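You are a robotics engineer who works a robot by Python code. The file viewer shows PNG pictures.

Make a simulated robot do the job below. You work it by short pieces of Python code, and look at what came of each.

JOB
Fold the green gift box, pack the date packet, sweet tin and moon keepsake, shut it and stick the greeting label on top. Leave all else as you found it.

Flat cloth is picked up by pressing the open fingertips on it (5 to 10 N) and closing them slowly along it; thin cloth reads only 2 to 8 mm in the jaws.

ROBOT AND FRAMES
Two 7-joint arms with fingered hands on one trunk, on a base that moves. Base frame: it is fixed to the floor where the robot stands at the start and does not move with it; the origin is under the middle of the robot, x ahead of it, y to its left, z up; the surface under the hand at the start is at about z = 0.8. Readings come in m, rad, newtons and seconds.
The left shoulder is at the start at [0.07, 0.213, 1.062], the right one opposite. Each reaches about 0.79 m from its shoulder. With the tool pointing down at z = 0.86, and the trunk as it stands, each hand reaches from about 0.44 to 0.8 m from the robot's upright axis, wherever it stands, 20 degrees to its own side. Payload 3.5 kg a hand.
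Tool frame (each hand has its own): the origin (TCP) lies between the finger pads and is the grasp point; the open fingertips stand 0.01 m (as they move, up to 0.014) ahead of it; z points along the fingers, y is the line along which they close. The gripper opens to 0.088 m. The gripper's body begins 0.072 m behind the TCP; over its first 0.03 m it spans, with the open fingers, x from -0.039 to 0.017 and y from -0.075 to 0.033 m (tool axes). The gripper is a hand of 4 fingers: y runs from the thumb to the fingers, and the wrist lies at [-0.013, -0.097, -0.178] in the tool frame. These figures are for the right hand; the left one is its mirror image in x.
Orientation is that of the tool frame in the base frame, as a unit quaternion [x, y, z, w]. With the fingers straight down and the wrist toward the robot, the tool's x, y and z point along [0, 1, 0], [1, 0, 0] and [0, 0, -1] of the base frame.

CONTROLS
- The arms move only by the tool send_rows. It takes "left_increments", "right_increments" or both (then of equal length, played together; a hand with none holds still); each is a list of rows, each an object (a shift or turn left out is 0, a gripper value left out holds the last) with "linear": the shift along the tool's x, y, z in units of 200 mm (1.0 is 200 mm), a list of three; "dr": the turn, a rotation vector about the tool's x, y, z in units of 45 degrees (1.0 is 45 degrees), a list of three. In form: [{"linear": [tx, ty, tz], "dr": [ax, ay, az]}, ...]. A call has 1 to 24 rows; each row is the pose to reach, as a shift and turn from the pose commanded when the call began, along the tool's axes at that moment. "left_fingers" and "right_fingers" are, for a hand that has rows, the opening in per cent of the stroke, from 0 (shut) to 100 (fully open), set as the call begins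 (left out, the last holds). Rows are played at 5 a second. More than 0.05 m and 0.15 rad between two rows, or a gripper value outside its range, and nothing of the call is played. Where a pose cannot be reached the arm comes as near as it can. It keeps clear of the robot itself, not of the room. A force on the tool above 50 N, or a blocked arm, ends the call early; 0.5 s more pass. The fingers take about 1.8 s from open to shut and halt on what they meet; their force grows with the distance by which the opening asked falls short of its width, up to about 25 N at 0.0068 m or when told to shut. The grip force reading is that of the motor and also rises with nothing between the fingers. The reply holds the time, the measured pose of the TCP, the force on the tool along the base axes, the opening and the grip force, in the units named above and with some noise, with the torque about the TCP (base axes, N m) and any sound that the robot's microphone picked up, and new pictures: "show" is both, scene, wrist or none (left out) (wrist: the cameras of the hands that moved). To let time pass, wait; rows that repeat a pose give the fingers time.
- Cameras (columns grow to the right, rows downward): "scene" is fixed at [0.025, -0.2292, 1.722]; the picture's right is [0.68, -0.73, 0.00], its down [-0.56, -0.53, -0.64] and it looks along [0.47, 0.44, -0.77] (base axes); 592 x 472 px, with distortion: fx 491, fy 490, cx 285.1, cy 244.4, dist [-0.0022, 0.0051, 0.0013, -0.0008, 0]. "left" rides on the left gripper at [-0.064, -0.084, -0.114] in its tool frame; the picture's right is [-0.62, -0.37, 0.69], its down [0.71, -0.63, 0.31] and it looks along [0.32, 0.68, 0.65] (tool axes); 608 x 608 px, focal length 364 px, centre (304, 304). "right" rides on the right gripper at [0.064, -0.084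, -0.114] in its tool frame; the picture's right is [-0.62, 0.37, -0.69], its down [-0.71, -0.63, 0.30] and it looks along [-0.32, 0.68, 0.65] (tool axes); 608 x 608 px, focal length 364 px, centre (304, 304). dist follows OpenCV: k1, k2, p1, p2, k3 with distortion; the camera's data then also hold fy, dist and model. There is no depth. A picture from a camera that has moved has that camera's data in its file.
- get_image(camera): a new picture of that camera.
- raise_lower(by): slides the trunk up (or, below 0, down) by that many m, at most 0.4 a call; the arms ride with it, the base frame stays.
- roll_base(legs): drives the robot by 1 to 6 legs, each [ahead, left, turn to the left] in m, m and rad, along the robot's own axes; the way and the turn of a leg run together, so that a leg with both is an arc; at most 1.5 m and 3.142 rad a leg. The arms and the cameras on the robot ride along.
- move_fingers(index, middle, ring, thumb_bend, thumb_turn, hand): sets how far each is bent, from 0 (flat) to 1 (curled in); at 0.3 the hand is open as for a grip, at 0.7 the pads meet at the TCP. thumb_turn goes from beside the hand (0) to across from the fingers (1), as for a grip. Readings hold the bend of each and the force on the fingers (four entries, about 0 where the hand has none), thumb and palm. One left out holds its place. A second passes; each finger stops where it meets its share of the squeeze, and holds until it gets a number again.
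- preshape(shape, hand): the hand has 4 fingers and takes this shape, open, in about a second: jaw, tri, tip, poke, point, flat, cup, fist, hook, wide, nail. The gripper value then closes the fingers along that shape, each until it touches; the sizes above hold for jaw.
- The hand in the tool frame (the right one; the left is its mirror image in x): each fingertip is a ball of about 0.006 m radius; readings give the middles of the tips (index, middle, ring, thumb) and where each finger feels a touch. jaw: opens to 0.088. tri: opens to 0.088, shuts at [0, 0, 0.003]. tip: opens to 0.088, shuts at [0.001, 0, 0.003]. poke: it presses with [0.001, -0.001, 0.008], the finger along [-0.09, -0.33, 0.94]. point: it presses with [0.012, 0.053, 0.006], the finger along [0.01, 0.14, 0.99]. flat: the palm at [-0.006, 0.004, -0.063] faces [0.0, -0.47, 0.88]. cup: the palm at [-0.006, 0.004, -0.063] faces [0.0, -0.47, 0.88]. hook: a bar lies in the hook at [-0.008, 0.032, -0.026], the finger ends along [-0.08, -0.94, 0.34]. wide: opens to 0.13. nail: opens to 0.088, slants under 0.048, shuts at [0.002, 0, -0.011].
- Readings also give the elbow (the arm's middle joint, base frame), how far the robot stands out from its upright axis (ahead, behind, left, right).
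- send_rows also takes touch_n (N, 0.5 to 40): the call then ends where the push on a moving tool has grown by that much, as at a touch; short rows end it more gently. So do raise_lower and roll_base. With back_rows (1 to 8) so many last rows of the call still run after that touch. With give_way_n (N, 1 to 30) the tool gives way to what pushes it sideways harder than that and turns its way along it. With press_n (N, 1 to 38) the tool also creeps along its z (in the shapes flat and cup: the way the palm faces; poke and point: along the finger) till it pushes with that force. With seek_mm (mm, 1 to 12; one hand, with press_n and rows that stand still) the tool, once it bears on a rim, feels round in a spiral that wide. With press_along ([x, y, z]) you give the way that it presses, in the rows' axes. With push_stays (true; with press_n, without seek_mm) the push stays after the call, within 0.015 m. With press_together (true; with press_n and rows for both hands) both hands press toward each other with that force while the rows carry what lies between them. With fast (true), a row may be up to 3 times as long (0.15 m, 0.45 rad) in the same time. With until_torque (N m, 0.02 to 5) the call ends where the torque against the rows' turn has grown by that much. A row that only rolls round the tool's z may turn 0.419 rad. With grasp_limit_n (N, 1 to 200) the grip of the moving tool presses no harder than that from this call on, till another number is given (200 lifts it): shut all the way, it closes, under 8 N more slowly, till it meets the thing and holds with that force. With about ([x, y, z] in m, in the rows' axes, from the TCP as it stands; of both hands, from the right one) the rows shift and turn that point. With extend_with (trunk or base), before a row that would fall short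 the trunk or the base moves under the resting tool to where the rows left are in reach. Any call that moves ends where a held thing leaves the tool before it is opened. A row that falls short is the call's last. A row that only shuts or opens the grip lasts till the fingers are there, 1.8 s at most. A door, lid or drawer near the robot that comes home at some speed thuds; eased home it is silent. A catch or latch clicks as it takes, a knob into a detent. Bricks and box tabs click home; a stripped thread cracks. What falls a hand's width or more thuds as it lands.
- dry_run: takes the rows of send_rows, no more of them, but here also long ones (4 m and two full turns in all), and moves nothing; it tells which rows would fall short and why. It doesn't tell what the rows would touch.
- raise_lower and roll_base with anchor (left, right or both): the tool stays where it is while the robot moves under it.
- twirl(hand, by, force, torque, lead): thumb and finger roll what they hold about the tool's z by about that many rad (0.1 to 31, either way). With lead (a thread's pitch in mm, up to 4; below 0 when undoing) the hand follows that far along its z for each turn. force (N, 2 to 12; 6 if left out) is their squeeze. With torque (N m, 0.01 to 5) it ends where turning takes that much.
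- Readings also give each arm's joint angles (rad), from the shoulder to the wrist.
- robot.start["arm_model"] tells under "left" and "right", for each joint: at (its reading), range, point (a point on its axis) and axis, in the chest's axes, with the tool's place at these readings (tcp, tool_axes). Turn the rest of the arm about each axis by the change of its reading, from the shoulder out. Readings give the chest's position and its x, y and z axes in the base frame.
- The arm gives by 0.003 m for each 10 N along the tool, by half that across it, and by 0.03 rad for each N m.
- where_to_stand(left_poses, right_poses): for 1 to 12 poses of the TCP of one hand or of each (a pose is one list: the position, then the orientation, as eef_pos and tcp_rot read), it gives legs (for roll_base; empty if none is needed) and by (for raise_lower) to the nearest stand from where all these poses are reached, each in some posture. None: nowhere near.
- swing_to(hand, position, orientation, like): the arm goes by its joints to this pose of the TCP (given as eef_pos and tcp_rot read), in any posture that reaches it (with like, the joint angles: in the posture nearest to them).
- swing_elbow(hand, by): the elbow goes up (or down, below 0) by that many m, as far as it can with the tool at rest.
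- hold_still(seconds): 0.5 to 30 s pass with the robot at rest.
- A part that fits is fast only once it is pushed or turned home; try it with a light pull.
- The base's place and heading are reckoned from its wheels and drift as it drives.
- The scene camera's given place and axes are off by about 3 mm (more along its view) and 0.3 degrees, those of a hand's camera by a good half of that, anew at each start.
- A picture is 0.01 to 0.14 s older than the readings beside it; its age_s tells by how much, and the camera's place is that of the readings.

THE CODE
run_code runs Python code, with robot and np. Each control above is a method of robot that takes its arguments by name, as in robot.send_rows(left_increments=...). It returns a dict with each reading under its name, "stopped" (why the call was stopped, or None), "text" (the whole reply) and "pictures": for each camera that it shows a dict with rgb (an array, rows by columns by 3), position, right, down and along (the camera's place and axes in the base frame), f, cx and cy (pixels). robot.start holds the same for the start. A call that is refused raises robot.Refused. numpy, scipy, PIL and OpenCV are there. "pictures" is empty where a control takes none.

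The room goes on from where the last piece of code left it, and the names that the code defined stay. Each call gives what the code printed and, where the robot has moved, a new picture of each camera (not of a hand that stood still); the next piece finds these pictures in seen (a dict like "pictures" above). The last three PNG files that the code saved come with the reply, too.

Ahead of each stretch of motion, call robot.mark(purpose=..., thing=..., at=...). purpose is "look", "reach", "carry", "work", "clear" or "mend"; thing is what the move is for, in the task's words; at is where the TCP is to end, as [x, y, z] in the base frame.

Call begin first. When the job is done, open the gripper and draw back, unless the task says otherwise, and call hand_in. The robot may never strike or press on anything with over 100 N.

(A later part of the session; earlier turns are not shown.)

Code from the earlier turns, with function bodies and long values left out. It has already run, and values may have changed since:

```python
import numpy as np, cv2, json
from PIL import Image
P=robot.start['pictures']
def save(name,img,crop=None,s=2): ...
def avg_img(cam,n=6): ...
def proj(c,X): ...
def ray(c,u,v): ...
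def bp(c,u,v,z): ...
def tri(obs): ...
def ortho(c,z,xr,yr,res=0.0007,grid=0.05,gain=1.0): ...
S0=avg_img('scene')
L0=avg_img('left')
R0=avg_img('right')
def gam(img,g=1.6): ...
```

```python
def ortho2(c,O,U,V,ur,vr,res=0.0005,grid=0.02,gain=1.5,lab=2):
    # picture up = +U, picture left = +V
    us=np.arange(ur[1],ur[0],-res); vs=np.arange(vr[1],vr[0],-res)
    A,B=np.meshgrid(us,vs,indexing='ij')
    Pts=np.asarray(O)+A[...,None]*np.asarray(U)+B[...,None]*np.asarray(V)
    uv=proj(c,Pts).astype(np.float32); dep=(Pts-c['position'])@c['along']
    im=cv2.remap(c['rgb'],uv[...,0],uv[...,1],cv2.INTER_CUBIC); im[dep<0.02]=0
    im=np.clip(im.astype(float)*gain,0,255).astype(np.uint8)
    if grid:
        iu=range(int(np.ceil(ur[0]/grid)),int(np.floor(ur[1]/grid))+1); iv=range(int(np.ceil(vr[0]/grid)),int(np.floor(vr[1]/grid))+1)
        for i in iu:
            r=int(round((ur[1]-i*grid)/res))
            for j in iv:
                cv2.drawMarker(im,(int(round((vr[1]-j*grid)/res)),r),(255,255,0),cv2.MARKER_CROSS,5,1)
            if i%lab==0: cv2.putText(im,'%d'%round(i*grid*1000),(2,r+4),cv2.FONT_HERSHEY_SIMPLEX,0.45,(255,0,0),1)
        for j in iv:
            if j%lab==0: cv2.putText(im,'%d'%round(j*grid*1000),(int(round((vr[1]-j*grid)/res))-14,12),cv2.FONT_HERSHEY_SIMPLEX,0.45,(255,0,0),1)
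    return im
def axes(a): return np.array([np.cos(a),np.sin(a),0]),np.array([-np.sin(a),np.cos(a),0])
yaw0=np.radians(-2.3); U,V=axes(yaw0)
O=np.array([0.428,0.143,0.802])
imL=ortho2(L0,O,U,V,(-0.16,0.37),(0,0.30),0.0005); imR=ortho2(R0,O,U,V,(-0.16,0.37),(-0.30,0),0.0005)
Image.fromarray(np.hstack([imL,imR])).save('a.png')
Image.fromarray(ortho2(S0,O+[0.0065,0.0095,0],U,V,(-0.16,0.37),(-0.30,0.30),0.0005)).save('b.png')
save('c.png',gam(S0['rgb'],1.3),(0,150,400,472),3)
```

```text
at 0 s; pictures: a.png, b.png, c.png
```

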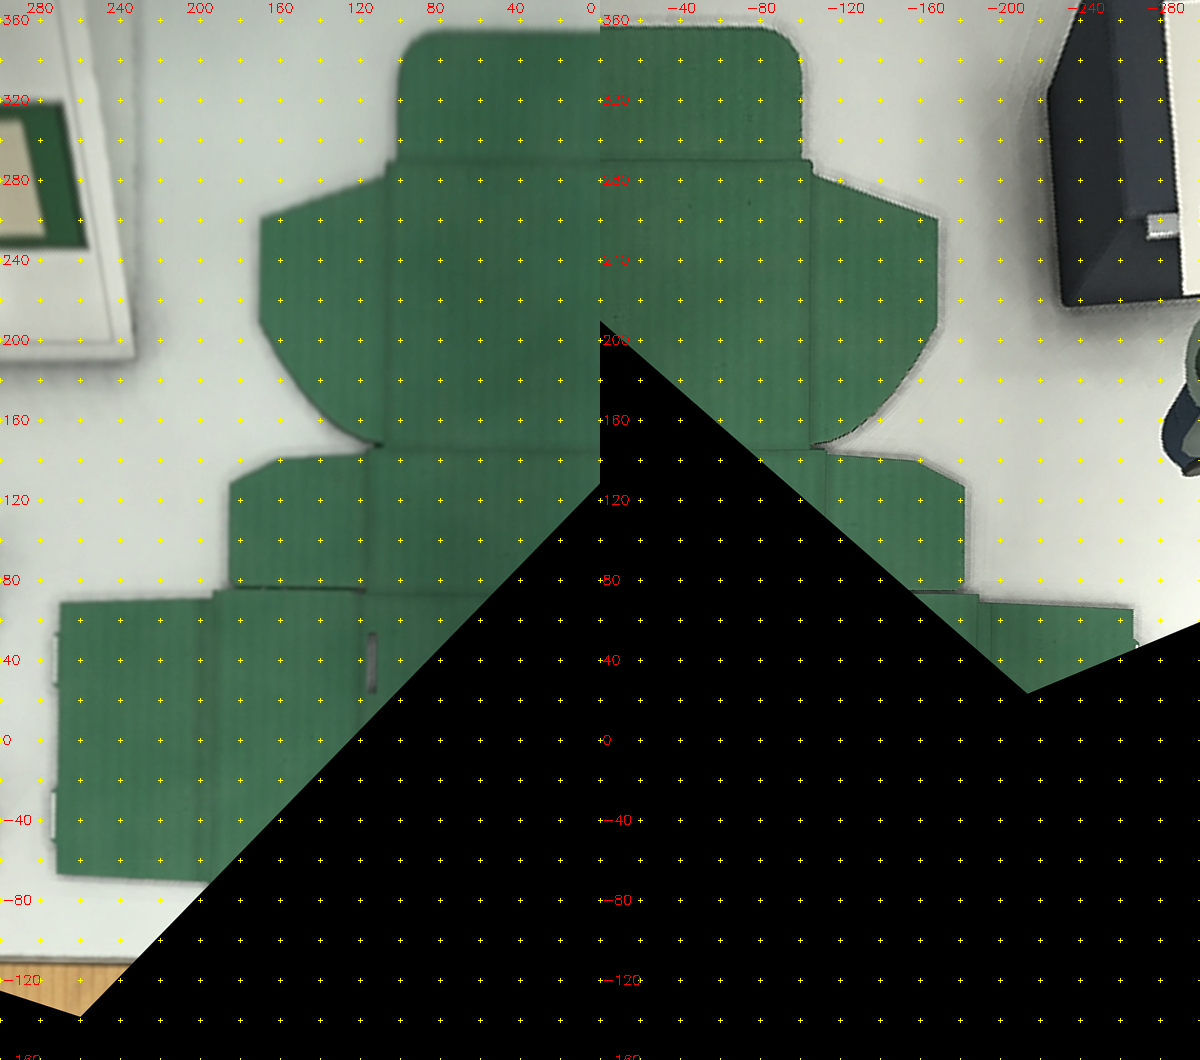

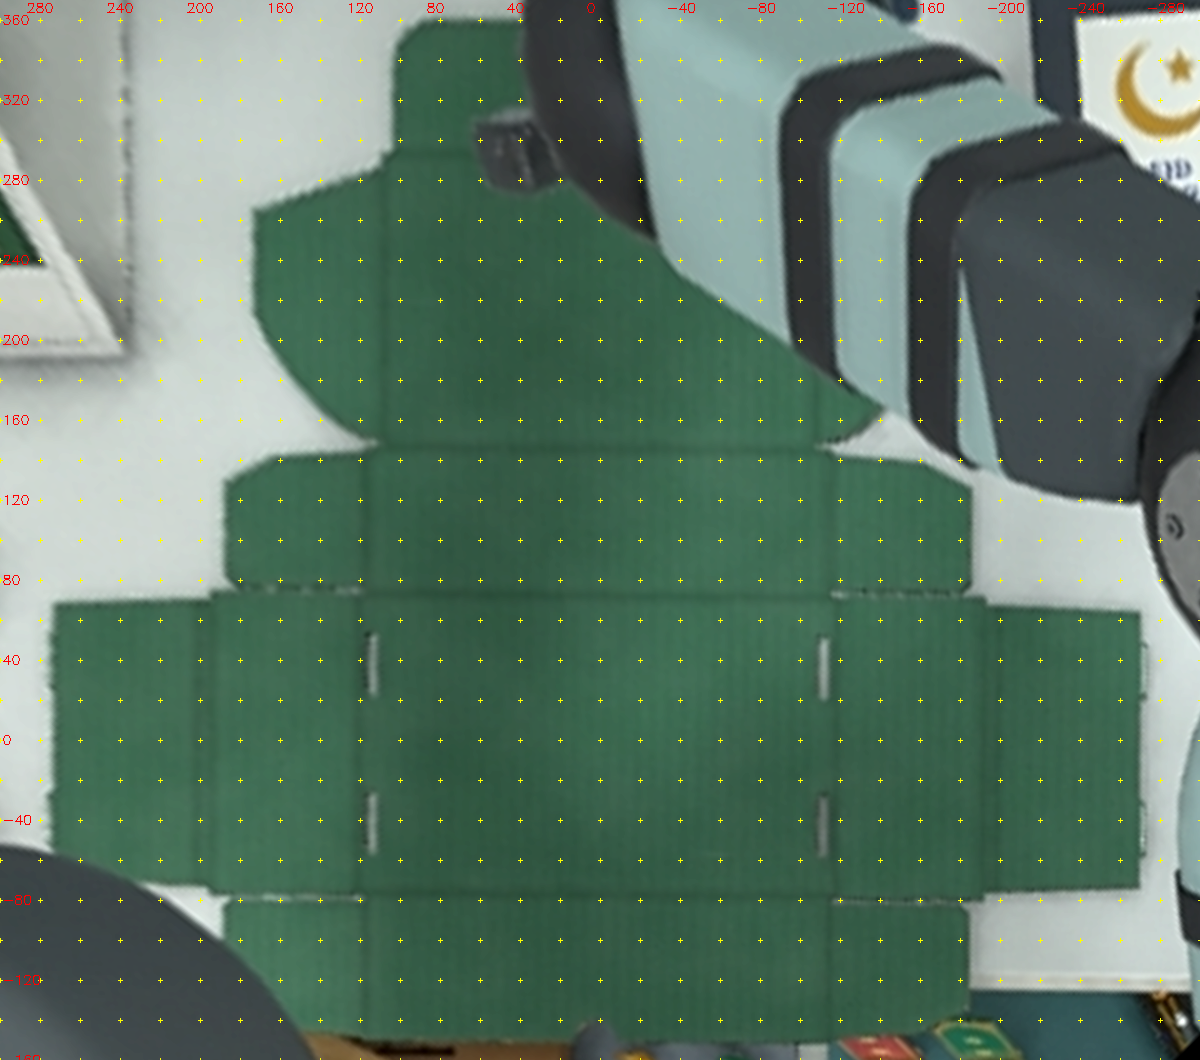

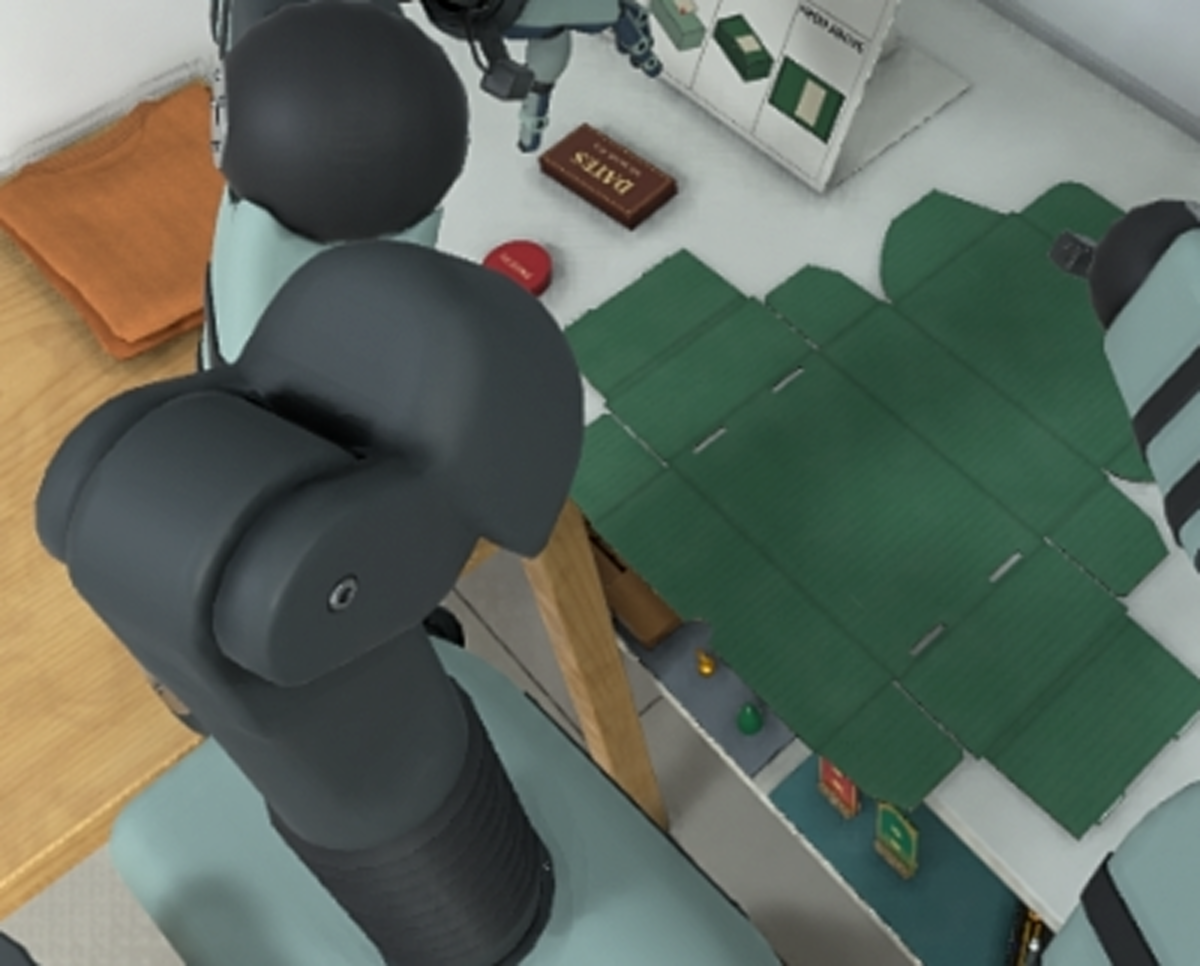

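```python
from scipy.spatial.transform import Rotation as Rot, Slerp
from scipy.optimize import least_squares
AM=robot.start['arm_model']
def fk(side,q,full=False):
    m=AM[side]; R=np.eye(3); t=np.zeros(3); pts=[]
    for i in range(7):
        p=np.array(m['point'][i]); a=np.array(m['axis'][i]); a=a/np.linalg.norm(a)
        pts.append(R@p+t)
        Ri=Rot.from_rotvec(a*(q[i]-m['at'][i])).as_matrix()
        t=t+R@(p-Ri@p); R=R@Ri
    P=R@np.array(m['tcp'])+t; Rt=R@np.array(m['tool_axes']).T
    return (P,Rt,np.array(pts)) if full else (P,Rt)
def ori(psi,th=0,roll=0):
    # psi: heading of tool y; th: fingers tilted toward tool y; roll: about horizontal heading axis (+: fingers toward the right of heading)
    R0_=np.array([[0,1,0],[1,0,0],[0,0,-1.]]).T
    return Rot.from_euler('z',psi,degrees=True).as_matrix()@Rot.from_euler('x',-roll,degrees=True).as_matrix()@Rot.from_euler('y',-th,degrees=True).as_matrix()@R0_
def ik(side,P,R,chest,q0=None,hd=0):
    m=AM[side]; lo,hi=np.array(m['range']).T
    if q0 is None: q0=np.array(m['at'])
    Rz=Rot.from_euler('z',hd).as_matrix()
    Pl=Rz.T@(np.array(P)-chest); Rl=Rz.T@R
    def f(q):
        p,r=fk(side,q); return np.r_[(p-Pl)*10,Rot.from_matrix(r@Rl.T).as_rotvec(),0.004*(q-q0)]
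    s=least_squares(f,np.clip(q0,lo+.031,hi-.031),bounds=(lo+0.03,hi-0.03))
    e=f(s.x); p,r,pts=fk(side,s.x,True)
    return s.x,np.linalg.norm(e[:3])/10,np.linalg.norm(e[3:6]),(Rz@pts.T).T+chest
np.set_printoptions(precision=4,suppress=True,linewidth=160)
print(ori(0),ori(0,30)[:,2],ori(0,0,30)[:,2])
O=np.array([0.428,0.1445,0.800]); yaw0=np.radians(-2.3); U,V=axes(yaw0); Z=np.array([0,0,1.])
def B(u,v,z): return O+U*u/1000+V*v/1000+Z*z/1000
tests=[('R far edge','right',B(340,-60,5),ori(-2,-8)),
('R far edge y20','right',B(340,-60,5),ori(20,-8)),
('R tuck side','right',B(320,-85,5),ori(88,8)),
('R dust side','right',B(235,-150,5),ori(88,8)),
('R behind back','right',B(110,-160,35),ori(88,0)),
('R front thumb','right',B(-105,-50,25),ori(20,35)),
('R front flat','right',B(-200,-110,0),ori(45,0)),
('R side scoop','right',B(0,-255,5),ori(88,8)),
('R side roll','right',B(0,-115,40),ori(88,0)),
('R side top','right',B(0,-150,130),ori(88,0)),
('R hold','right',B(0,-60,8),ori(60,0)),
('L hold 0','left',B(0,60,8),ori(0,0)),
('L hold -45','left',B(0,60,8),ori(-45,0)),
('L hold -90','left',B(0,60,8),ori(-92,0)),
('L side scoop','left',B(0,255,5),ori(-92,8)),
('L side roll','left',B(0,115,40),ori(-92,0)),
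('L side top','left',B(0,150,130),ori(-92,0)),
]
for ch in ([0.004,0,1.061],[0.004,0,1.2],[-0.1,0,1.061],[-0.15,0,1.061],[-0.1,0,1.15]):
    print('chest',ch)
    for n,s,P_,R_ in tests:
        q,e,er,pts=ik(s,P_,R_,np.array(ch))
        print('  %-15s e=%.3f er=%.2f'%(n,e,er),np.round(q,2),'elbow',np.round(pts[3],2))
```

```text
roll     e=0.000 er=0.00 [ 2.11  0.3   0.84  1.88  0.22 -0.28 -1.39] elbow [ 0.33 -0.28  1.19]
  R side top      e=0.000 er=0.00 [ 2.31  0.45  0.9   1.94  0.32 -0.48 -1.35] elbow [ 0.29 -0.32  1.23]
  R hold          e=0.000 er=0.00 [ 2.07  0.07  0.87  1.91  0.33  0.16 -0.82] elbow [ 0.34 -0.21  1.19]
  L hold 0        e=0.000 er=0.00 [ 2.41 -0.37 -0.32  2.37 -0.46  0.56  0.05] elbow [0.28 0.11 1.25]
  L hold -45      e=0.000 er=0.00 [ 2.22 -0.17 -0.65  2.16 -1.15  0.19 -0.99] elbow [0.32 0.18 1.22]
  L hold -90      e=0.000 er=0.00 [ 2.08 -0.09 -0.68  1.76 -1.37 -0.33 -1.39] elbow [0.34 0.2  1.19]
  L side scoop    e=0.000 er=0.00 [ 1.93  0.8  -0.24  1.   -1.35 -1.1  -1.26] elbow [0.27 0.43 1.11]
  L side roll     e=0.000 er=0.00 [ 2.14  0.05 -0.76  1.67 -1.42 -0.49 -1.38] elbow [0.33 0.25 1.2 ]
  L side top      e=0.000 er=0.00 [ 2.38  0.2  -0.71  1.57 -1.44 -0.78 -1.21] elbow [0.28 0.29 1.25]
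chest [0.004, 0, 1.2]
  R far edge      e=0.064 er=0.47 [ 1.23 -0.37 -0.16  0.18  0.09 -0.15  0.38] elbow [ 0.32 -0.11  1.08]
  R far edge y20  e=0.063 er=0.45 [ 1.24 -0.37 -0.22  0.19  0.02 -0.12  0.13] elbow [ 0.32 -0.11  1.08]
  R tuck side     e=0.052 er=0.57 [ 1.21 -0.17  0.91  0.2   0.   -0.42 -1.84] elbow [ 0.33 -0.14  1.08]
  R dust side     e=0.012 er=0.21 [ 1.24 -0.07  0.83  0.2   0.   -0.86 -1.78] elbow [ 0.34 -0.17  1.09]
  R behind back   e=0.000 er=0.00 [ 1.69  0.16  0.59  1.23 -0.05 -0.52 -1.58] elbow [ 0.37 -0.25  1.21]
  R front thumb   e=0.000 er=0.00 [ 1.15 -0.16  0.87  1.92  0.59  1.88 -0.44] elbow [ 0.33 -0.15  1.07]
  R front flat    e=0.000 er=0.00 [ 1.53 -0.37  0.79  2.24  1.11  1.11  0.24] elbow [ 0.34 -0.09  1.17]
  R side scoop    e=0.000 er=0.00 [ 1.7   0.6   0.51  1.73 -0.14 -0.31 -1.94] elbow [ 0.32 -0.37  1.21]
  R side roll     e=0.000 er=0.00 [ 1.79  0.17  0.65  1.71  0.03 -0.12 -1.54] elbow [ 0.36 -0.25  1.24]
  R side top      e=0.000 er=0.00 [ 2.02  0.36  0.74  1.91  0.17 -0.22 -1.52] elbow [ 0.33 -0.3   1.3 ]
  R hold          e=0.000 er=0.00 [ 1.74 -0.07  0.64  1.68  0.09  0.31 -0.97] elbow [ 0.36 -0.17  1.23]
  L hold 0        e=0.000 er=0.00 [ 1.88 -0.37 -0.31  2.11 -0.27  0.84  0.25] elbow [0.34 0.11 1.26]
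  L hold -45      e=0.000 er=0.00 [ 1.77 -0.1  -0.57  1.89 -1.11  0.46 -1.  ] elbow [0.37 0.2  1.24]
  L hold -90      e=0.000 er=0.00 [ 1.68 -0.04 -0.64  1.48 -1.3  -0.11 -1.41] elbow [0.37 0.22 1.21]
  L side scoop    e=0.000 er=0.00 [ 1.41  0.85  0.29  0.78 -0.92 -1.17 -1.65] elbow [0.27 0.43 1.14]
  L side roll     e=0.000 er=0.00 [ 1.75  0.1  -0.68  1.46 -1.35 -0.25 -1.45] elbow [0.36 0.26 1.23]
  L side top      e=0.000 er=0.00 [ 1.99  0.16 -0.76  1.53 -1.42 -0.46 -1.43] elbow [0.34 0.28 1.3 ]
chest [-0.1, 0, 1.061]
  R far edge      e=0.100 er=0.66 [ 1.43 -0.37 -0.39  0.18  0.03 -0.15  0.65] elbow [ 0.24 -0.12  1.  ]
  R far edge y20  e=0.099 er=0.66 [ 1.44 -0.35 -0.24  0.2   0.   -0.09  0.21] elbow [ 0.24 -0.12  1.  ]
  R tuck side     e=0.083 er=0.80 [ 1.4  -0.17  0.95  0.2   0.   -0.34 -1.78] elbow [ 0.25 -0.14  1.  ]
  R dust side     e=0.029 er=0.47 [ 1.46 -0.07  0.83  0.2   0.   -0.76 -1.66] elbow [ 0.26 -0.17  1.01]
  R behind back   e=0.000 er=0.00 [ 1.7  -0.01  0.64  0.53 -0.02 -1.12 -1.44] elbow [ 0.26 -0.19  1.08]
  R front thumb   e=0.003 er=0.09 [ 1.94 -0.37  0.97  2.06  1.44  1.07  0.76] elbow [ 0.22 -0.08  1.14]
  R front flat    e=0.000 er=0.00 [ 2.13  0.01  0.97  2.35  0.65  0.58 -0.21] elbow [ 0.23 -0.19  1.21]
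  R side scoop    e=0.000 er=0.00 [ 1.96  0.54  0.61  1.51 -0.01 -0.68 -1.71] elbow [ 0.22 -0.35  1.14]
  R side roll     e=0.000 er=0.00 [ 2.    0.15  0.74  1.39  0.11 -0.6  -1.42] elbow [ 0.24 -0.24  1.17]
  R side top      e=0.000 er=0.00 [ 2.19  0.26  0.78  1.44  0.18 -0.76 -1.41] elbow [ 0.21 -0.27  1.21]
  R hold          e=0.000 er=0.00 [ 1.97  0.01  0.78  1.46  0.24 -0.15 -0.95] elbow [ 0.25 -0.2   1.16]
  L hold 0        e=0.000 er=0.00 [ 2.27 -0.37 -0.39  1.96 -0.43  0.3   0.21] elbow [0.2  0.12 1.22]
  L hold -45      e=0.000 er=0.00 [ 2.09 -0.16 -0.64  1.68 -1.08  0.09 -0.61] elbow [0.23 0.18 1.19]
  L hold -90      e=0.000 er=0.00 [ 1.88  0.09 -0.54  1.04 -1.41 -0.47 -0.92] elbow [0.25 0.25 1.13]
  L side scoop    e=0.000 er=0.00 [ 1.56  0.73  0.65  0.45 -0.31 -1.63 -1.85] elbow [0.2  0.4  1.04]
  L side roll     e=0.000 er=0.00 [ 1.92  0.29 -0.4   0.92 -1.42 -0.72 -0.89] elbow [0.24 0.31 1.13]
  L side top      e=0.000 er=0.00 [ 2.14  0.53 -0.01  0.97 -1.12 -1.23 -0.98] elbow [0.2  0.36 1.18]
chest [-0.15, 0, 1.061]
  R far edge      e=0.141 er=0.73 [ 1.41 -0.37 -0.61  0.19  0.02 -0.08  0.85] elbow [ 0.19 -0.12  0.99]
  R far edge y20  e=0.141 er=0.73 [ 1.43 -0.35 -0.38  0.2   0.   -0.02  0.33] elbow [ 0.19 -0.12  1.  ]
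  R tuck side     e=0.121 er=0.91 [ 1.39 -0.16  1.06  0.2  -0.   -0.23 -1.9 ] elbow [ 0.2  -0.14  1.  ]
  R dust side     e=0.050 er=0.66 [ 1.43 -0.08  0.87  0.2   0.   -0.55 -1.73] elbow [ 0.2  -0.17  1.  ]
  R behind back   e=0.008 er=0.16 [ 1.56 -0.1   0.65  0.2   0.   -1.13 -1.49] elbow [ 0.21 -0.17  1.04]
  R front thumb   e=0.000 er=0.00 [ 1.95 -0.37  0.87  1.91  1.25  1.08  0.61] elbow [ 0.17 -0.09  1.14]
  R front flat    e=0.000 er=0.00 [ 2.11  0.09  0.9   2.2   0.53  0.47 -0.43] elbow [ 0.18 -0.22  1.2 ]
  R side scoop    e=0.000 er=0.00 [ 1.85  0.43  0.63  1.21 -0.08 -0.84 -1.65] elbow [ 0.19 -0.32  1.12]
  R side roll     e=0.000 er=0.00 [ 1.9   0.05  0.69  1.06  0.05 -0.79 -1.41] elbow [ 0.2  -0.21  1.14]
  R side top      e=0.000 er=0.00 [ 2.09  0.15  0.72  1.13  0.1  -0.93 -1.39] elbow [ 0.18 -0.24  1.19]
  R hold          e=0.000 er=0.00 [ 1.9  -0.06  0.74  1.18  0.2  -0.32 -0.99] elbow [ 0.2  -0.18  1.14]
  L hold 0        e=0.000 er=0.00 [ 2.17 -0.37 -0.47  1.73 -0.46  0.18  0.3 ] elbow [0.16 0.12 1.2 ]
  L hold -45      e=0.000 er=0.00 [ 2.01 -0.11 -0.62  1.4  -1.04  0.   -0.45] elbow [0.19 0.2  1.17]
  L hold -90      e=0.000 er=0.00 [ 1.77  0.32  0.08  0.75 -1.   -1.   -1.02] elbow [0.2  0.3  1.09]
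  L side scoop    e=0.007 er=0.14 [ 1.49  0.58  0.71  0.2  -0.   -1.61 -2.1 ] elbow [0.17 0.36 1.02]
  L side roll     e=0.000 er=0.00 [ 1.81  0.46  0.25  0.73 -0.82 -1.23 -1.2 ] elbow [0.18 0.34 1.1 ]
  L side top      e=0.000 er=0.00 [ 1.95  0.54  0.4   0.68 -0.6  -1.49 -1.3 ] elbow [0.17 0.35 1.13]
chest [-0.1, 0, 1.15]
  R far edge      e=0.126 er=0.63 [ 1.3  -0.37 -0.54  0.18  0.04 -0.08  0.76] elbow [ 0.23 -0.12  1.05]
  R far edge y20  e=0.125 er=0.63 [ 1.31 -0.36 -0.46  0.2   0.   -0.01  0.38] elbow [ 0.23 -0.12  1.05]
  R tuck side     e=0.106 er=0.81 [ 1.27 -0.17  1.04  0.2   0.   -0.25 -1.95] elbow [ 0.24 -0.14  1.05]
  R dust side     e=0.041 er=0.54 [ 1.31 -0.08  0.87  0.2   0.   -0.58 -1.8 ] elbow [ 0.24 -0.17  1.06]
  R behind back   e=0.001 er=0.02 [ 1.41 -0.1   0.64  0.2  -0.   -1.14 -1.56] elbow [ 0.25 -0.17  1.08]
  R front thumb   e=0.000 er=0.00 [ 1.41 -0.07  1.01  1.88  0.81  1.57 -0.28] elbow [ 0.25 -0.17  1.09]
  R front flat    e=0.000 er=0.00 [ 1.87 -0.08  0.76  2.2   0.46  0.79 -0.41] elbow [ 0.25 -0.17  1.22]
  R side scoop    e=0.000 er=0.00 [ 1.73  0.47  0.57  1.36 -0.14 -0.62 -1.76] elbow [ 0.24 -0.33  1.17]
  R side roll     e=0.000 er=0.00 [ 1.81  0.09  0.66  1.29  0.02 -0.51 -1.48] elbow [ 0.26 -0.22  1.2 ]
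  R side top      e=0.000 er=0.00 [ 2.03  0.24  0.71  1.45  0.11 -0.61 -1.48] elbow [ 0.24 -0.26  1.26]
  R hold          e=0.000 er=0.00 [ 1.77 -0.06  0.68  1.34  0.13 -0.07 -1.01] elbow [ 0.26 -0.18  1.19]
  L hold 0        e=0.000 er=0.00 [ 1.99 -0.37 -0.41  1.84 -0.35  0.46  0.29] elbow [0.23 0.12 1.24]
  L hold -45      e=0.000 er=0.00 [ 1.85 -0.13 -0.6   1.55 -1.02  0.23 -0.63] elbow [0.26 0.19 1.21]
  L hold -90      e=0.000 er=0.00 [ 1.65  0.13 -0.48  0.87 -1.32 -0.41 -0.97] elbow [0.26 0.26 1.15]
  L side scoop    e=0.003 er=0.05 [ 1.29  0.6   0.78  0.2  -0.   -1.59 -2.22] elbow [0.21 0.36 1.06]
  L side roll     e=0.000 er=0.00 [ 1.7   0.31 -0.34  0.81 -1.31 -0.66 -1.  ] elbow [0.25 0.31 1.16]
  L side top      e=0.000 er=0.00 [ 1.93  0.46 -0.18  0.89 -1.26 -0.98 -1.  ] elbow [0.22 0.35 1.22]
at 0 s; pictures: none, as the robot has not moved
```

```python
ST=dict(robot.start)
def upd(r):
    for k,v in r.items():
        if k!='pictures': ST[k]=v
    return r
def pose(side): return np.array(ST[side+'_eef_pos'],float),Rot.from_quat(ST[side+'_tcp_rot']).as_matrix()
def to_rows(side,poses,start=None):
    P0,R0_=start if start is not None else pose(side); rows=[]
    for P_,R_ in poses:
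        rows.append({'linear':(R0_.T@(np.array(P_)-P0)/0.2).tolist(),'dr':(Rot.from_matrix(R0_.T@R_).as_rotvec()/(np.pi/4)).tolist()})
    return rows
def dense(wps,blend=0.0,n=60):
    # polyline through the waypoints, corners rounded
    Ps=[];Rs=[]
    for (P0,R0_),(P1,R1) in zip(wps[:-1],wps[1:]):
        rv=Rot.from_matrix(R1@R0_.T).as_rotvec()
        m=max(2,int(max(np.linalg.norm(np.array(P1)-P0)/0.001,np.linalg.norm(rv)/0.004)))
        for s in np.arange(m)/m:
            Ps.append(np.array(P0)+(np.array(P1)-P0)*s); Rs.append(Rot.from_rotvec(rv*s).as_matrix()@R0_)
    Ps.append(np.array(wps[-1][0])); Rs.append(wps[-1][1])
    Ps=np.array(Ps);Rs=np.array(Rs)
    k=int(blend/0.001)
    if k>0:
        P2=Ps.copy();R2=Rs.copy();N=len(Ps)
        for i in range(N):
            w=min(k,i,N-1-i)
            if w>0:
                P2[i]=Ps[i-w:i+w+1].mean(0); u_,_,vt=np.linalg.svd(Rs[i-w:i+w+1].mean(0)); R2[i]=u_@vt
        Ps,Rs=P2,R2
    return Ps,Rs
def sample(Ps,Rs,step,ang,n=None,ease=True):
    dp=np.linalg.norm(np.diff(Ps,axis=0),axis=1)/step
    da=np.linalg.norm(Rot.from_matrix(Rs[1:]@np.transpose(Rs[:-1],(0,2,1))).as_rotvec(),axis=1)/ang
    s=np.r_[0,np.cumsum(np.maximum(np.maximum(dp,da),1e-9))]
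    need=int(np.ceil(s[-1]+(1.0 if ease and s[-1]>1.5 else 0)-1e-6)); need=max(need,1)
    if n is None: n=need
    w=np.ones(n)
    if ease and n>2: w[0]=0.55; w[-1]=0.45
    t=np.cumsum(w)/w.sum()*s[-1]
    out=[]
    for ti in t:
        i=min(max(np.searchsorted(s,ti),1),len(s)-1); f=np.clip((ti-s[i-1])/(s[i]-s[i-1]),0,1)
        rv=Rot.from_matrix(Rs[i]@Rs[i-1].T).as_rotvec()
        out.append((Ps[i-1]+f*(Ps[i]-Ps[i-1]),Rot.from_rotvec(rv*f).as_matrix()@Rs[i-1]))
    return out,need
def plan(L=None,R=None,step=0.04,ang=0.13,blend=0.02,n=None,ease=True,hold=0):
    D={}
    for s,w in (('left',L),('right',R)):
        if w is not None: D[s]=dense([pose(s)]+list(w),blend)
    if n is None: n=max(sample(*d,step,ang,None,ease)[1] for d in D.values())
    out={}
    for s,d in D.items():
        ps=sample(*d,step,ang,n,ease)[0]; out[s]=ps+[ps[-1]]*hold
    return out
def toB(P): d=np.array(P)-O; return np.array([d@U,d@V,d[2]])*1000
def angs(R_):
    y=R_[:,1]; z=R_[:,2]; x=R_[:,0]
    return np.round([np.degrees(np.arctan2(-x[0],x[1])),np.degrees(np.arcsin(np.clip(y[2],-1,1))),np.degrees(np.arcsin(np.clip(x[2],-1,1)))],1)
def rep(r=None,sides=('left','right')):
    if r is not None:
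        print('t=%.1f stopped:'%ST['t'],r.get('stopped'))
        for l in r['text'].split('\n'):
            k=l.split(':')[0]
            if not (k in robot.start or k.startswith(('left_','right_'))): print('   |',l)
    for s in sides:
        P_,R_=pose(s)
        print(' ',s,'B',np.round(toB(P_),1),'ang',angs(R_),'F',ST[s+'_force'],'open',ST[s+'_opening'],'ff',ST[s+'_finger forces'],'q',np.round(ST[s+'_joint angles'],2))
def tips(side):
    P_,R_=pose(side); return np.array(ST[side+'_fingertips'])@R_.T+P_
def dry(pl):
    r=robot.dry_run(**{s+'_increments':to_rows(s,p) for s,p in pl.items()}); return r['text'] if isinstance(r,dict) else r
def run(pl,lf=None,rf=None,quiet=False,**kw):
    n=len(next(iter(pl.values()))); starts=range(0,n,24) if n<=24 else [int(round(i*n/np.ceil(n/24))) for i in range(int(np.ceil(n/24)))]
    starts=list(starts)+[n]
    for a,b in zip(starts[:-1],starts[1:]):
        args={s+'_increments':to_rows(s,p[a:b],None if a==0 else p[a-1]) for s,p in pl.items()}
        if a==0:
            if lf is not None: args['left_fingers']=lf
            if rf is not None: args['right_fingers']=rf
        r=upd(robot.send_rows(**args,**kw))
        if r.get('stopped'): break
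    if not quiet: rep(r,tuple(pl.keys()))
    return r
for yaw,th in ((30,20),(45,20),(60,20),(60,10),(75,10)):
    pl=plan(L=[(B(0,55,25),ori(-75))],R=[(B(-130,-70,5),ori(yaw,th))],n=2)
    print(yaw,th,dry(pl))
```

```text
30 20 right hand would fall short: row 2 (row 2: the arm would meet the robot's body; short by 0.072 m and 0.14 rad; another posture of the arm reaches the last pose; with extend_with the robot looks for a place from which the rows are in reach)
left fingertips at the last pose, as now bent (base frame): [[0.437, 0.15, 0.824], [0.451, 0.152, 0.823], [0.464, 0.156, 0.826], [0.416, 0.247, 0.825]]
right fingertips at the last pose, as now bent (base frame): [[0.333, 0.106, 0.82], [0.341, 0.095, 0.819], [0.347, 0.082, 0.822], [0.254, 0.055, 0.787]]
45 20 right hand would fall short: row 2 (row 2: the arm would meet the robot's body; short by 0.033 m and 0.07 rad; another posture of the arm reaches the last pose; with extend_with the robot looks for a place from which the rows are in reach)
left fingertips at the last pose, as now bent (base frame): [[0.437, 0.15, 0.824], [0.451, 0.152, 0.823], [0.464, 0.156, 0.826], [0.416, 0.247, 0.825]]
right fingertips at the last pose, as now bent (base frame): [[0.324, 0.115, 0.82], [0.335, 0.106, 0.819], [0.344, 0.095, 0.822], [0.262, 0.045, 0.787]]
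60 20 every row is in reach
left fingertips at the last pose, as now bent (base frame): [[0.437, 0.15, 0.824], [0.451, 0.152, 0.823], [0.464, 0.156, 0.826], [0.416, 0.247, 0.825]]
right fingertips at the last pose, as now bent (base frame): [[0.314, 0.121, 0.82], [0.326, 0.115, 0.819], [0.338, 0.108, 0.822], [0.272, 0.038, 0.787]]
60 10 every row is in reach
left fingertips at the last pose, as now bent (base frame): [[0.437, 0.15, 0.824], [0.451, 0.152, 0.823], [0.464, 0.156, 0.826], [0.416, 0.247, 0.825]]
right fingertips at the last pose, as now bent (base frame): [[0.315, 0.123, 0.811], [0.327, 0.117, 0.811], [0.339, 0.109, 0.814], [0.27, 0.036, 0.795]]
75 10 every row is in reach
left fingertips at the last pose, as now bent (base frame): [[0.437, 0.15, 0.824], [0.451, 0.152, 0.823], [0.464, 0.156, 0.826], [0.416, 0.247, 0.825]]
right fingertips at the last pose, as now bent (base frame): [[0.302, 0.126, 0.811], [0.316, 0.124, 0.811], [0.33, 0.12, 0.814], [0.282, 0.031, 0.795]]
at 0 s; pictures: scene
```

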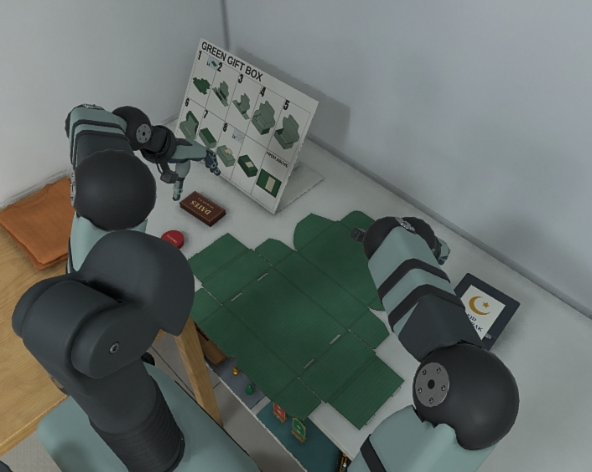

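```python
robot.mark(purpose='reach',thing='green gift box',at=B(-150,-75,30).tolist())
r=upd(robot.preshape(shape='nail',hand='right')); print(ST['right_fingertips'],ST['right_bend'],ST['right_opening'])
pl=plan(L=[(B(0,75,90),ori(-65)),(B(0,55,22),ori(-75))],R=[(B(-110,-100,90),ori(55,15)),(B(-150,-75,30),ori(60,20))],blend=0.04)
print(len(pl['left']),dry(pl))
```

```text
[[0.0001, 0.049, 0.0019], [-0.0079, -0.0031, -0.0346], [-0.0209, -0.0059, -0.0443], [0.0003, -0.0493, 0.0013]] [0.31, 0.9, 0.93, 0.33, 0.97] 0.0881
12 right hand would fall short: row 9, 10, 11, 12 (row 9: joint 4 at its end (1 is at the shoulder); short by 0.022 m and 0.07 rad; the last pose is in reach with the trunk moved by 0.05 m; with extend_with the robot looks for a place from which the rows are in reach)
left fingertips at the last pose, as now bent (base frame): [[0.436, 0.15, 0.82], [0.45, 0.153, 0.819], [0.463, 0.156, 0.822], [0.415, 0.247, 0.821]]
right fingertips at the last pose, as now bent (base frame): [[0.297, 0.115, 0.845], [0.274, 0.058, 0.862], [0.282, 0.046, 0.869], [0.251, 0.034, 0.812]]
at 1 s; pictures: scene
```

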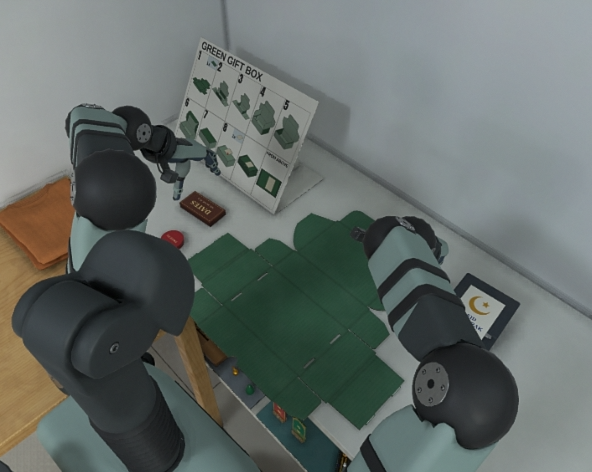

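```python
r=upd(robot.raise_lower(by=0.08)); rep(r)
pl=plan(L=[(B(0,75,100),ori(-65)),(B(0,55,22),ori(-75))],R=[(B(-100,-100,100),ori(55,15)),(B(-150,-75,30),ori(60,20))],blend=0.04)
t=dry(pl); print(len(pl['left']),t)
if t.startswith('every'):
    r=run(pl,lf=70,rf=50)
    print(ST['right_fingertips'],ST['right_bend'],ST['left_fingertips'],ST['chest position'])
```

```text
t=2.4 stopped: None
  left B [-15.6 228.6 334.9] ang [ 0.  -0.2 -0.1] F [-0.8, 0.4, 0.1] open 0.0877 ff [0.0, 0.0, 0.1, 0.0, 0.0, 0.0] q [ 2.8  -0.2  -1.11  2.02 -1.03 -0.37 -0.22]
  right B [ 139.2 -185.   295.8] ang [-0.2 -0.2 -0. ] F [0.2, -0.2, -0.4] open 0.0881 ff [0.0, 0.0, 0.1, 0.1, 0.0, 0.1] q [ 2.48  0.13  0.91  1.58  0.94 -0.26 -0.13]
12 every row is in reach
left fingertips at the last pose, as now bent (base frame): [[0.437, 0.15, 0.822], [0.451, 0.153, 0.821], [0.465, 0.156, 0.824], [0.417, 0.247, 0.823]]
right fingertips at the last pose, as now bent (base frame): [[0.298, 0.114, 0.845], [0.273, 0.055, 0.865], [0.282, 0.044, 0.871], [0.251, 0.033, 0.812]]
t=6.0 stopped: None
   | left joints allow a turn about the tool's z of: [1.92, -1.047]
   | right joints allow a turn about the tool's z of: [0.175, -2.269]
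  left B [-1.2 54.6 24.6] ang [-75.2   0.2  -0. ] F [0.2, -0.3, -0.3] open 0.0639 ff [0.1, 0.0, 0.0, 0.0, 0.0, 0.0] q [ 1.99 -0.04 -0.57  1.86 -1.19 -0.06 -1.35]
  right B [-151.2  -77.7   31.3] ang [60.3 20.1 -0. ] F [-0.4, -0.3, -0.4] open 0.0438 ff [0.0, 0.0, 0.0, 0.0, 0.1, 0.1] q [ 1.36  0.35  0.76  2.4  -0.61  0.99 -2.1 ]
[[0.0014, 0.027, -0.0117], [-0.0076, -0.0034, -0.0392], [-0.0215, -0.0063, -0.0471], [-0.0002, -0.0293, -0.0109]] [0.58, 0.93, 0.95, 0.38, 1.0] [[-0.0047, 0.0364, 0.0041], [0.0097, 0.0364, 0.0024], [0.0236, 0.0381, 0.0003], [-0.0006, -0.0374, 0.0028]] [0.0027, 0.0012, 1.1415]
at 6 s; pictures: scene, right, left
```

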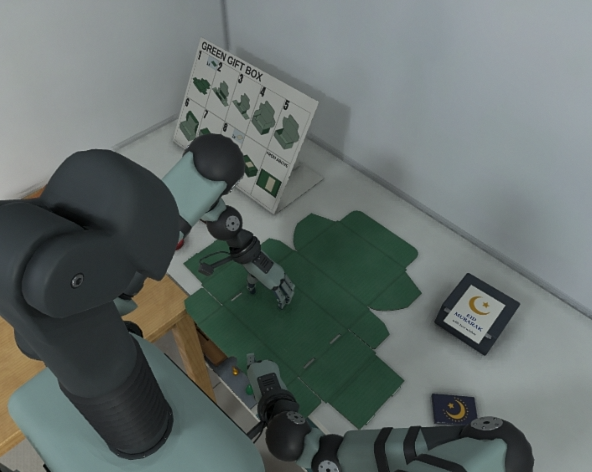

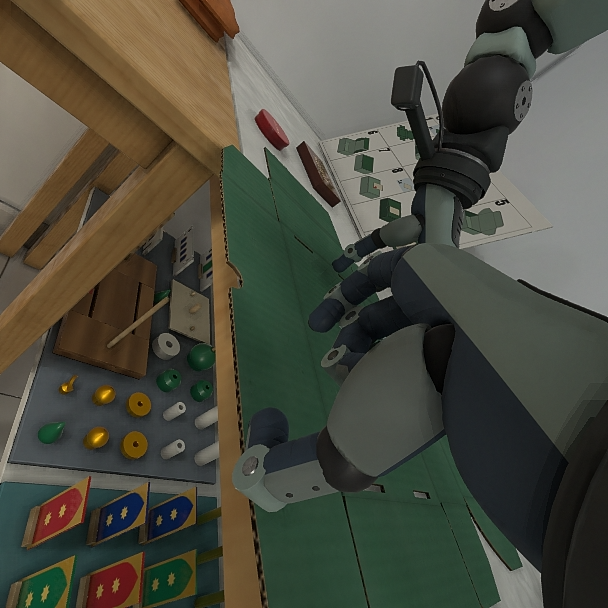

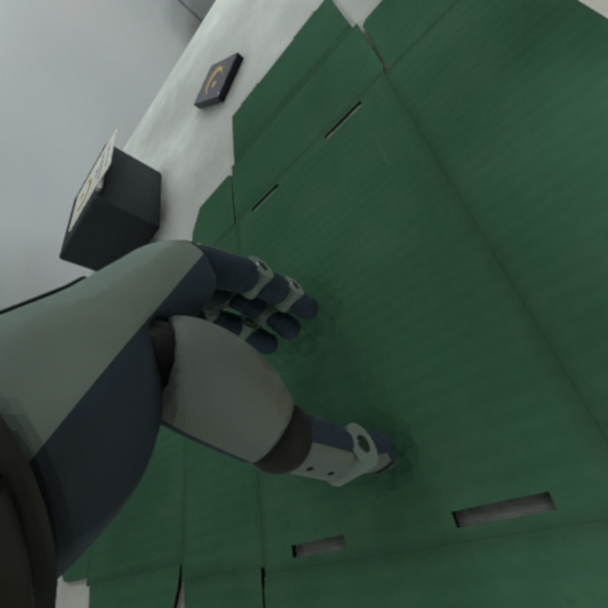

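```python
S1=avg_img('scene');L1=avg_img('left');R1=avg_img('right')
save('a.png',gam(R1['rgb'],2.0),(200,230,440,560),4)
P_,R_=pose('right')
im=ortho2(R1,P_,-R_[:,2],R_[:,1],(-0.02,0.09),(-0.08,0.06),0.00015,grid=0.01,gain=2.0,lab=1)
Image.fromarray(im).save('b.png')
Image.fromarray(ortho2(S1,O+[0.0065,0.008,0.002],U,V,(-0.16,0.42),(-0.48,0.25),0.0006)).save('c.png')
```

```text
at 6 s; pictures: a.png, b.png, c.png
```

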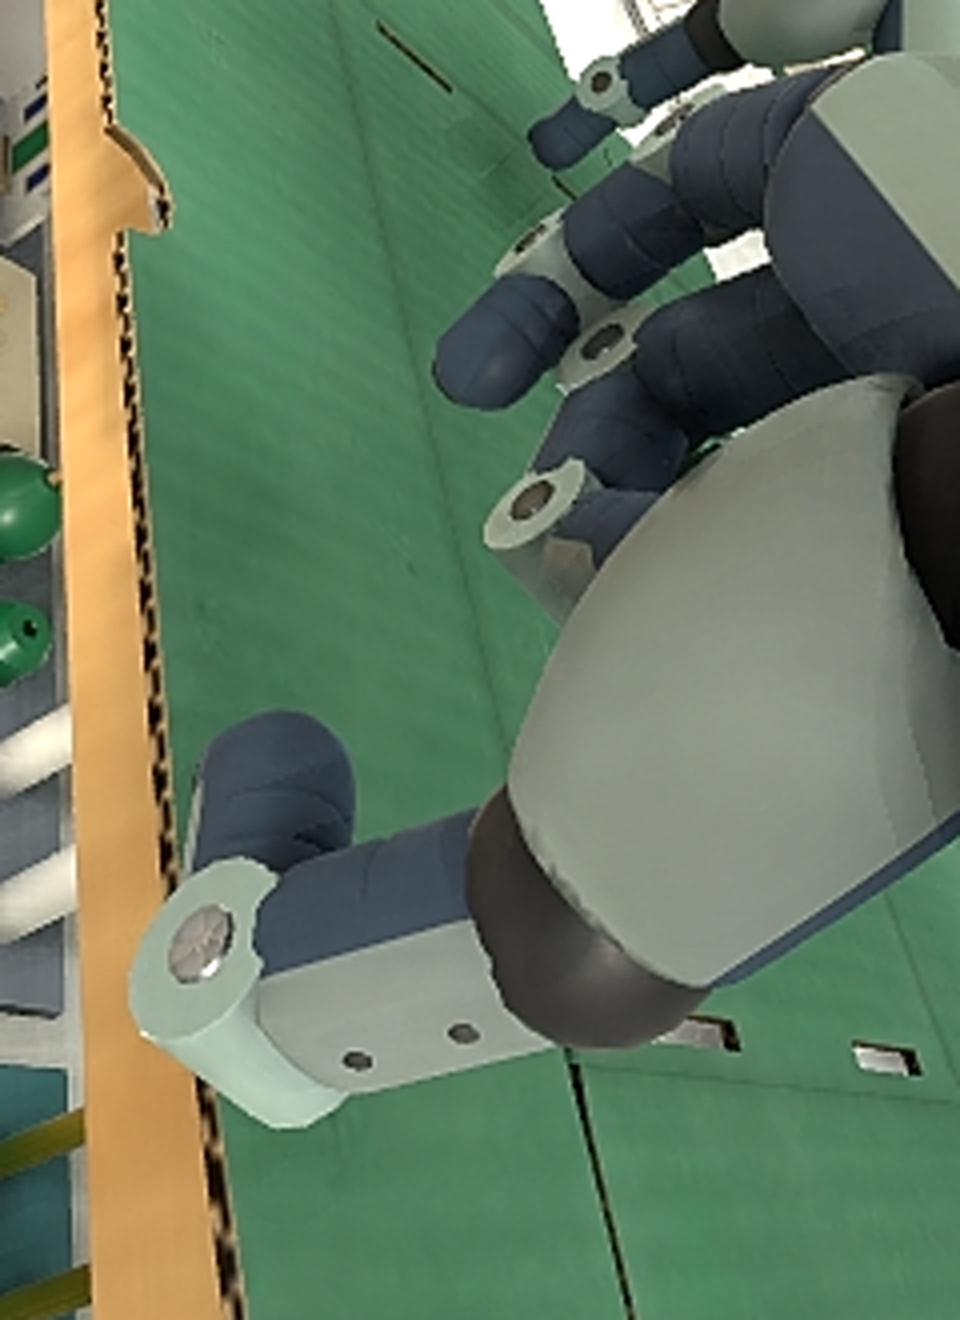

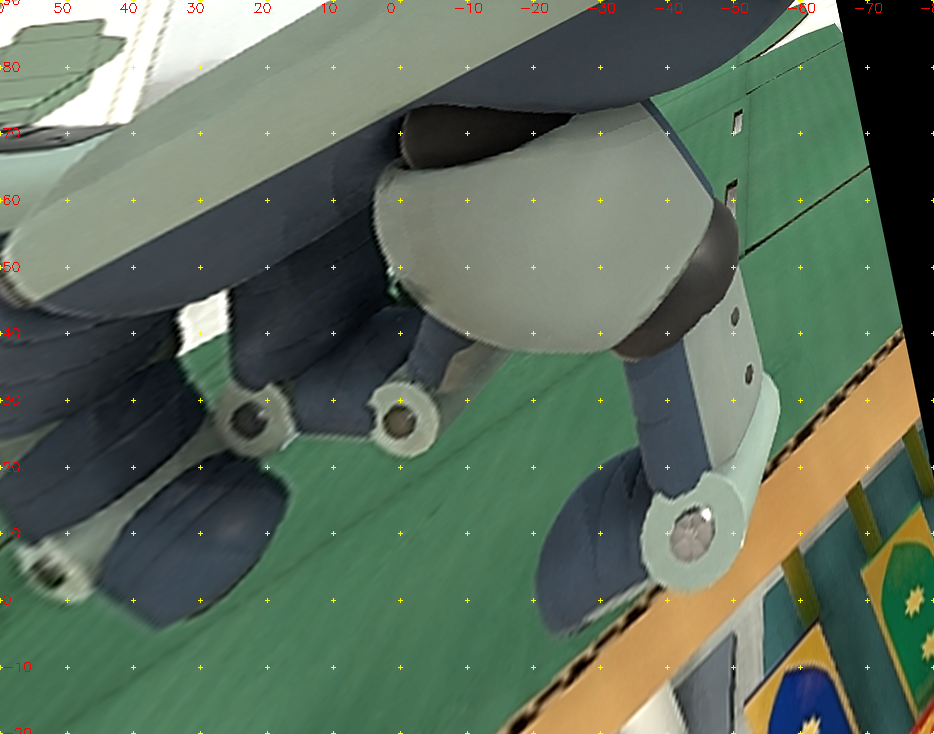

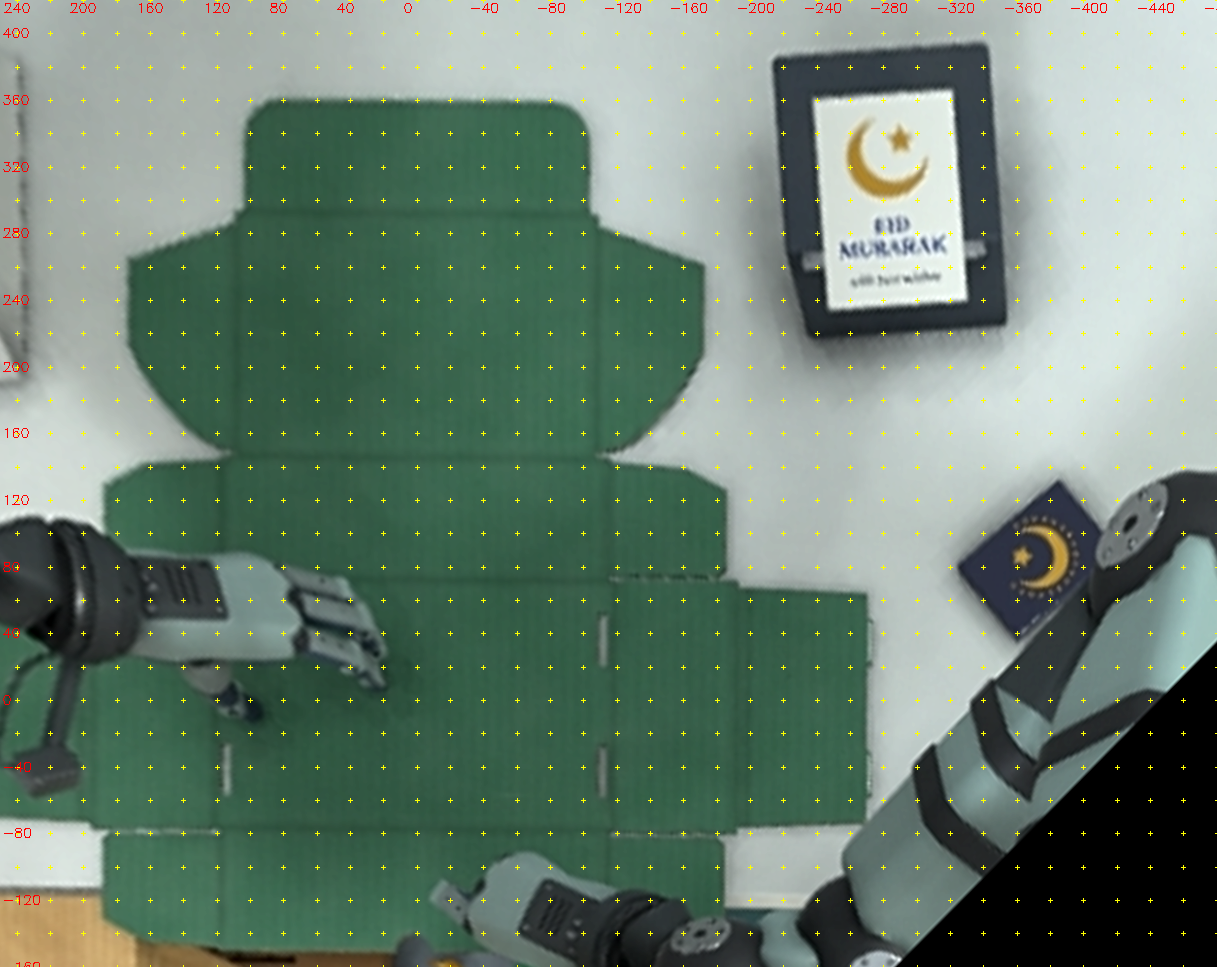

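```python
robot.mark(purpose='work',thing='green gift box',at=B(0,55,11).tolist())
P_,R_=pose('left')
pl={'left':[(B(0,55,19),ori(-75)),(B(0,55,15),ori(-75))]+[(B(0,55,14),ori(-75))]*4}
r=run(pl,press_n=8,push_stays=True)
print(np.round([toB(t) for t in tips('left')],1))
imR=ortho2(R1,O+[0,0,0.002],U,V,(-0.18,0.1),(-0.2,0.2),0.0004)
Image.fromarray(imR).save('a.png')
imR=ortho2(L1,O+[0,0,0.002],U,V,(-0.18,0.1),(-0.28,0.2),0.0004)
Image.fromarray(imR).save('b.png')
```

```text
t=7.7 stopped: None
   | left joints allow a turn about the tool's z of: [1.92, -1.222]
  left B [ 0.2 53.4 12.6] ang [-74.7   0.3   0.4] F [-0.8, 0.3, 7.3] open 0.0594 ff [0.1, 6.8, 0.1, 0.0, 0.1, 0.1] q [ 1.96 -0.03 -0.56  1.84 -1.17 -0.03 -1.35]
[[  6.1  16.8  10. ]
 [ 20.4  21.7  10.5]
 [ 34.2  24.3  12.7]
 [-11.4  89.3  10.3]]
at 8 s; pictures: scene, left, a.png, b.png
```

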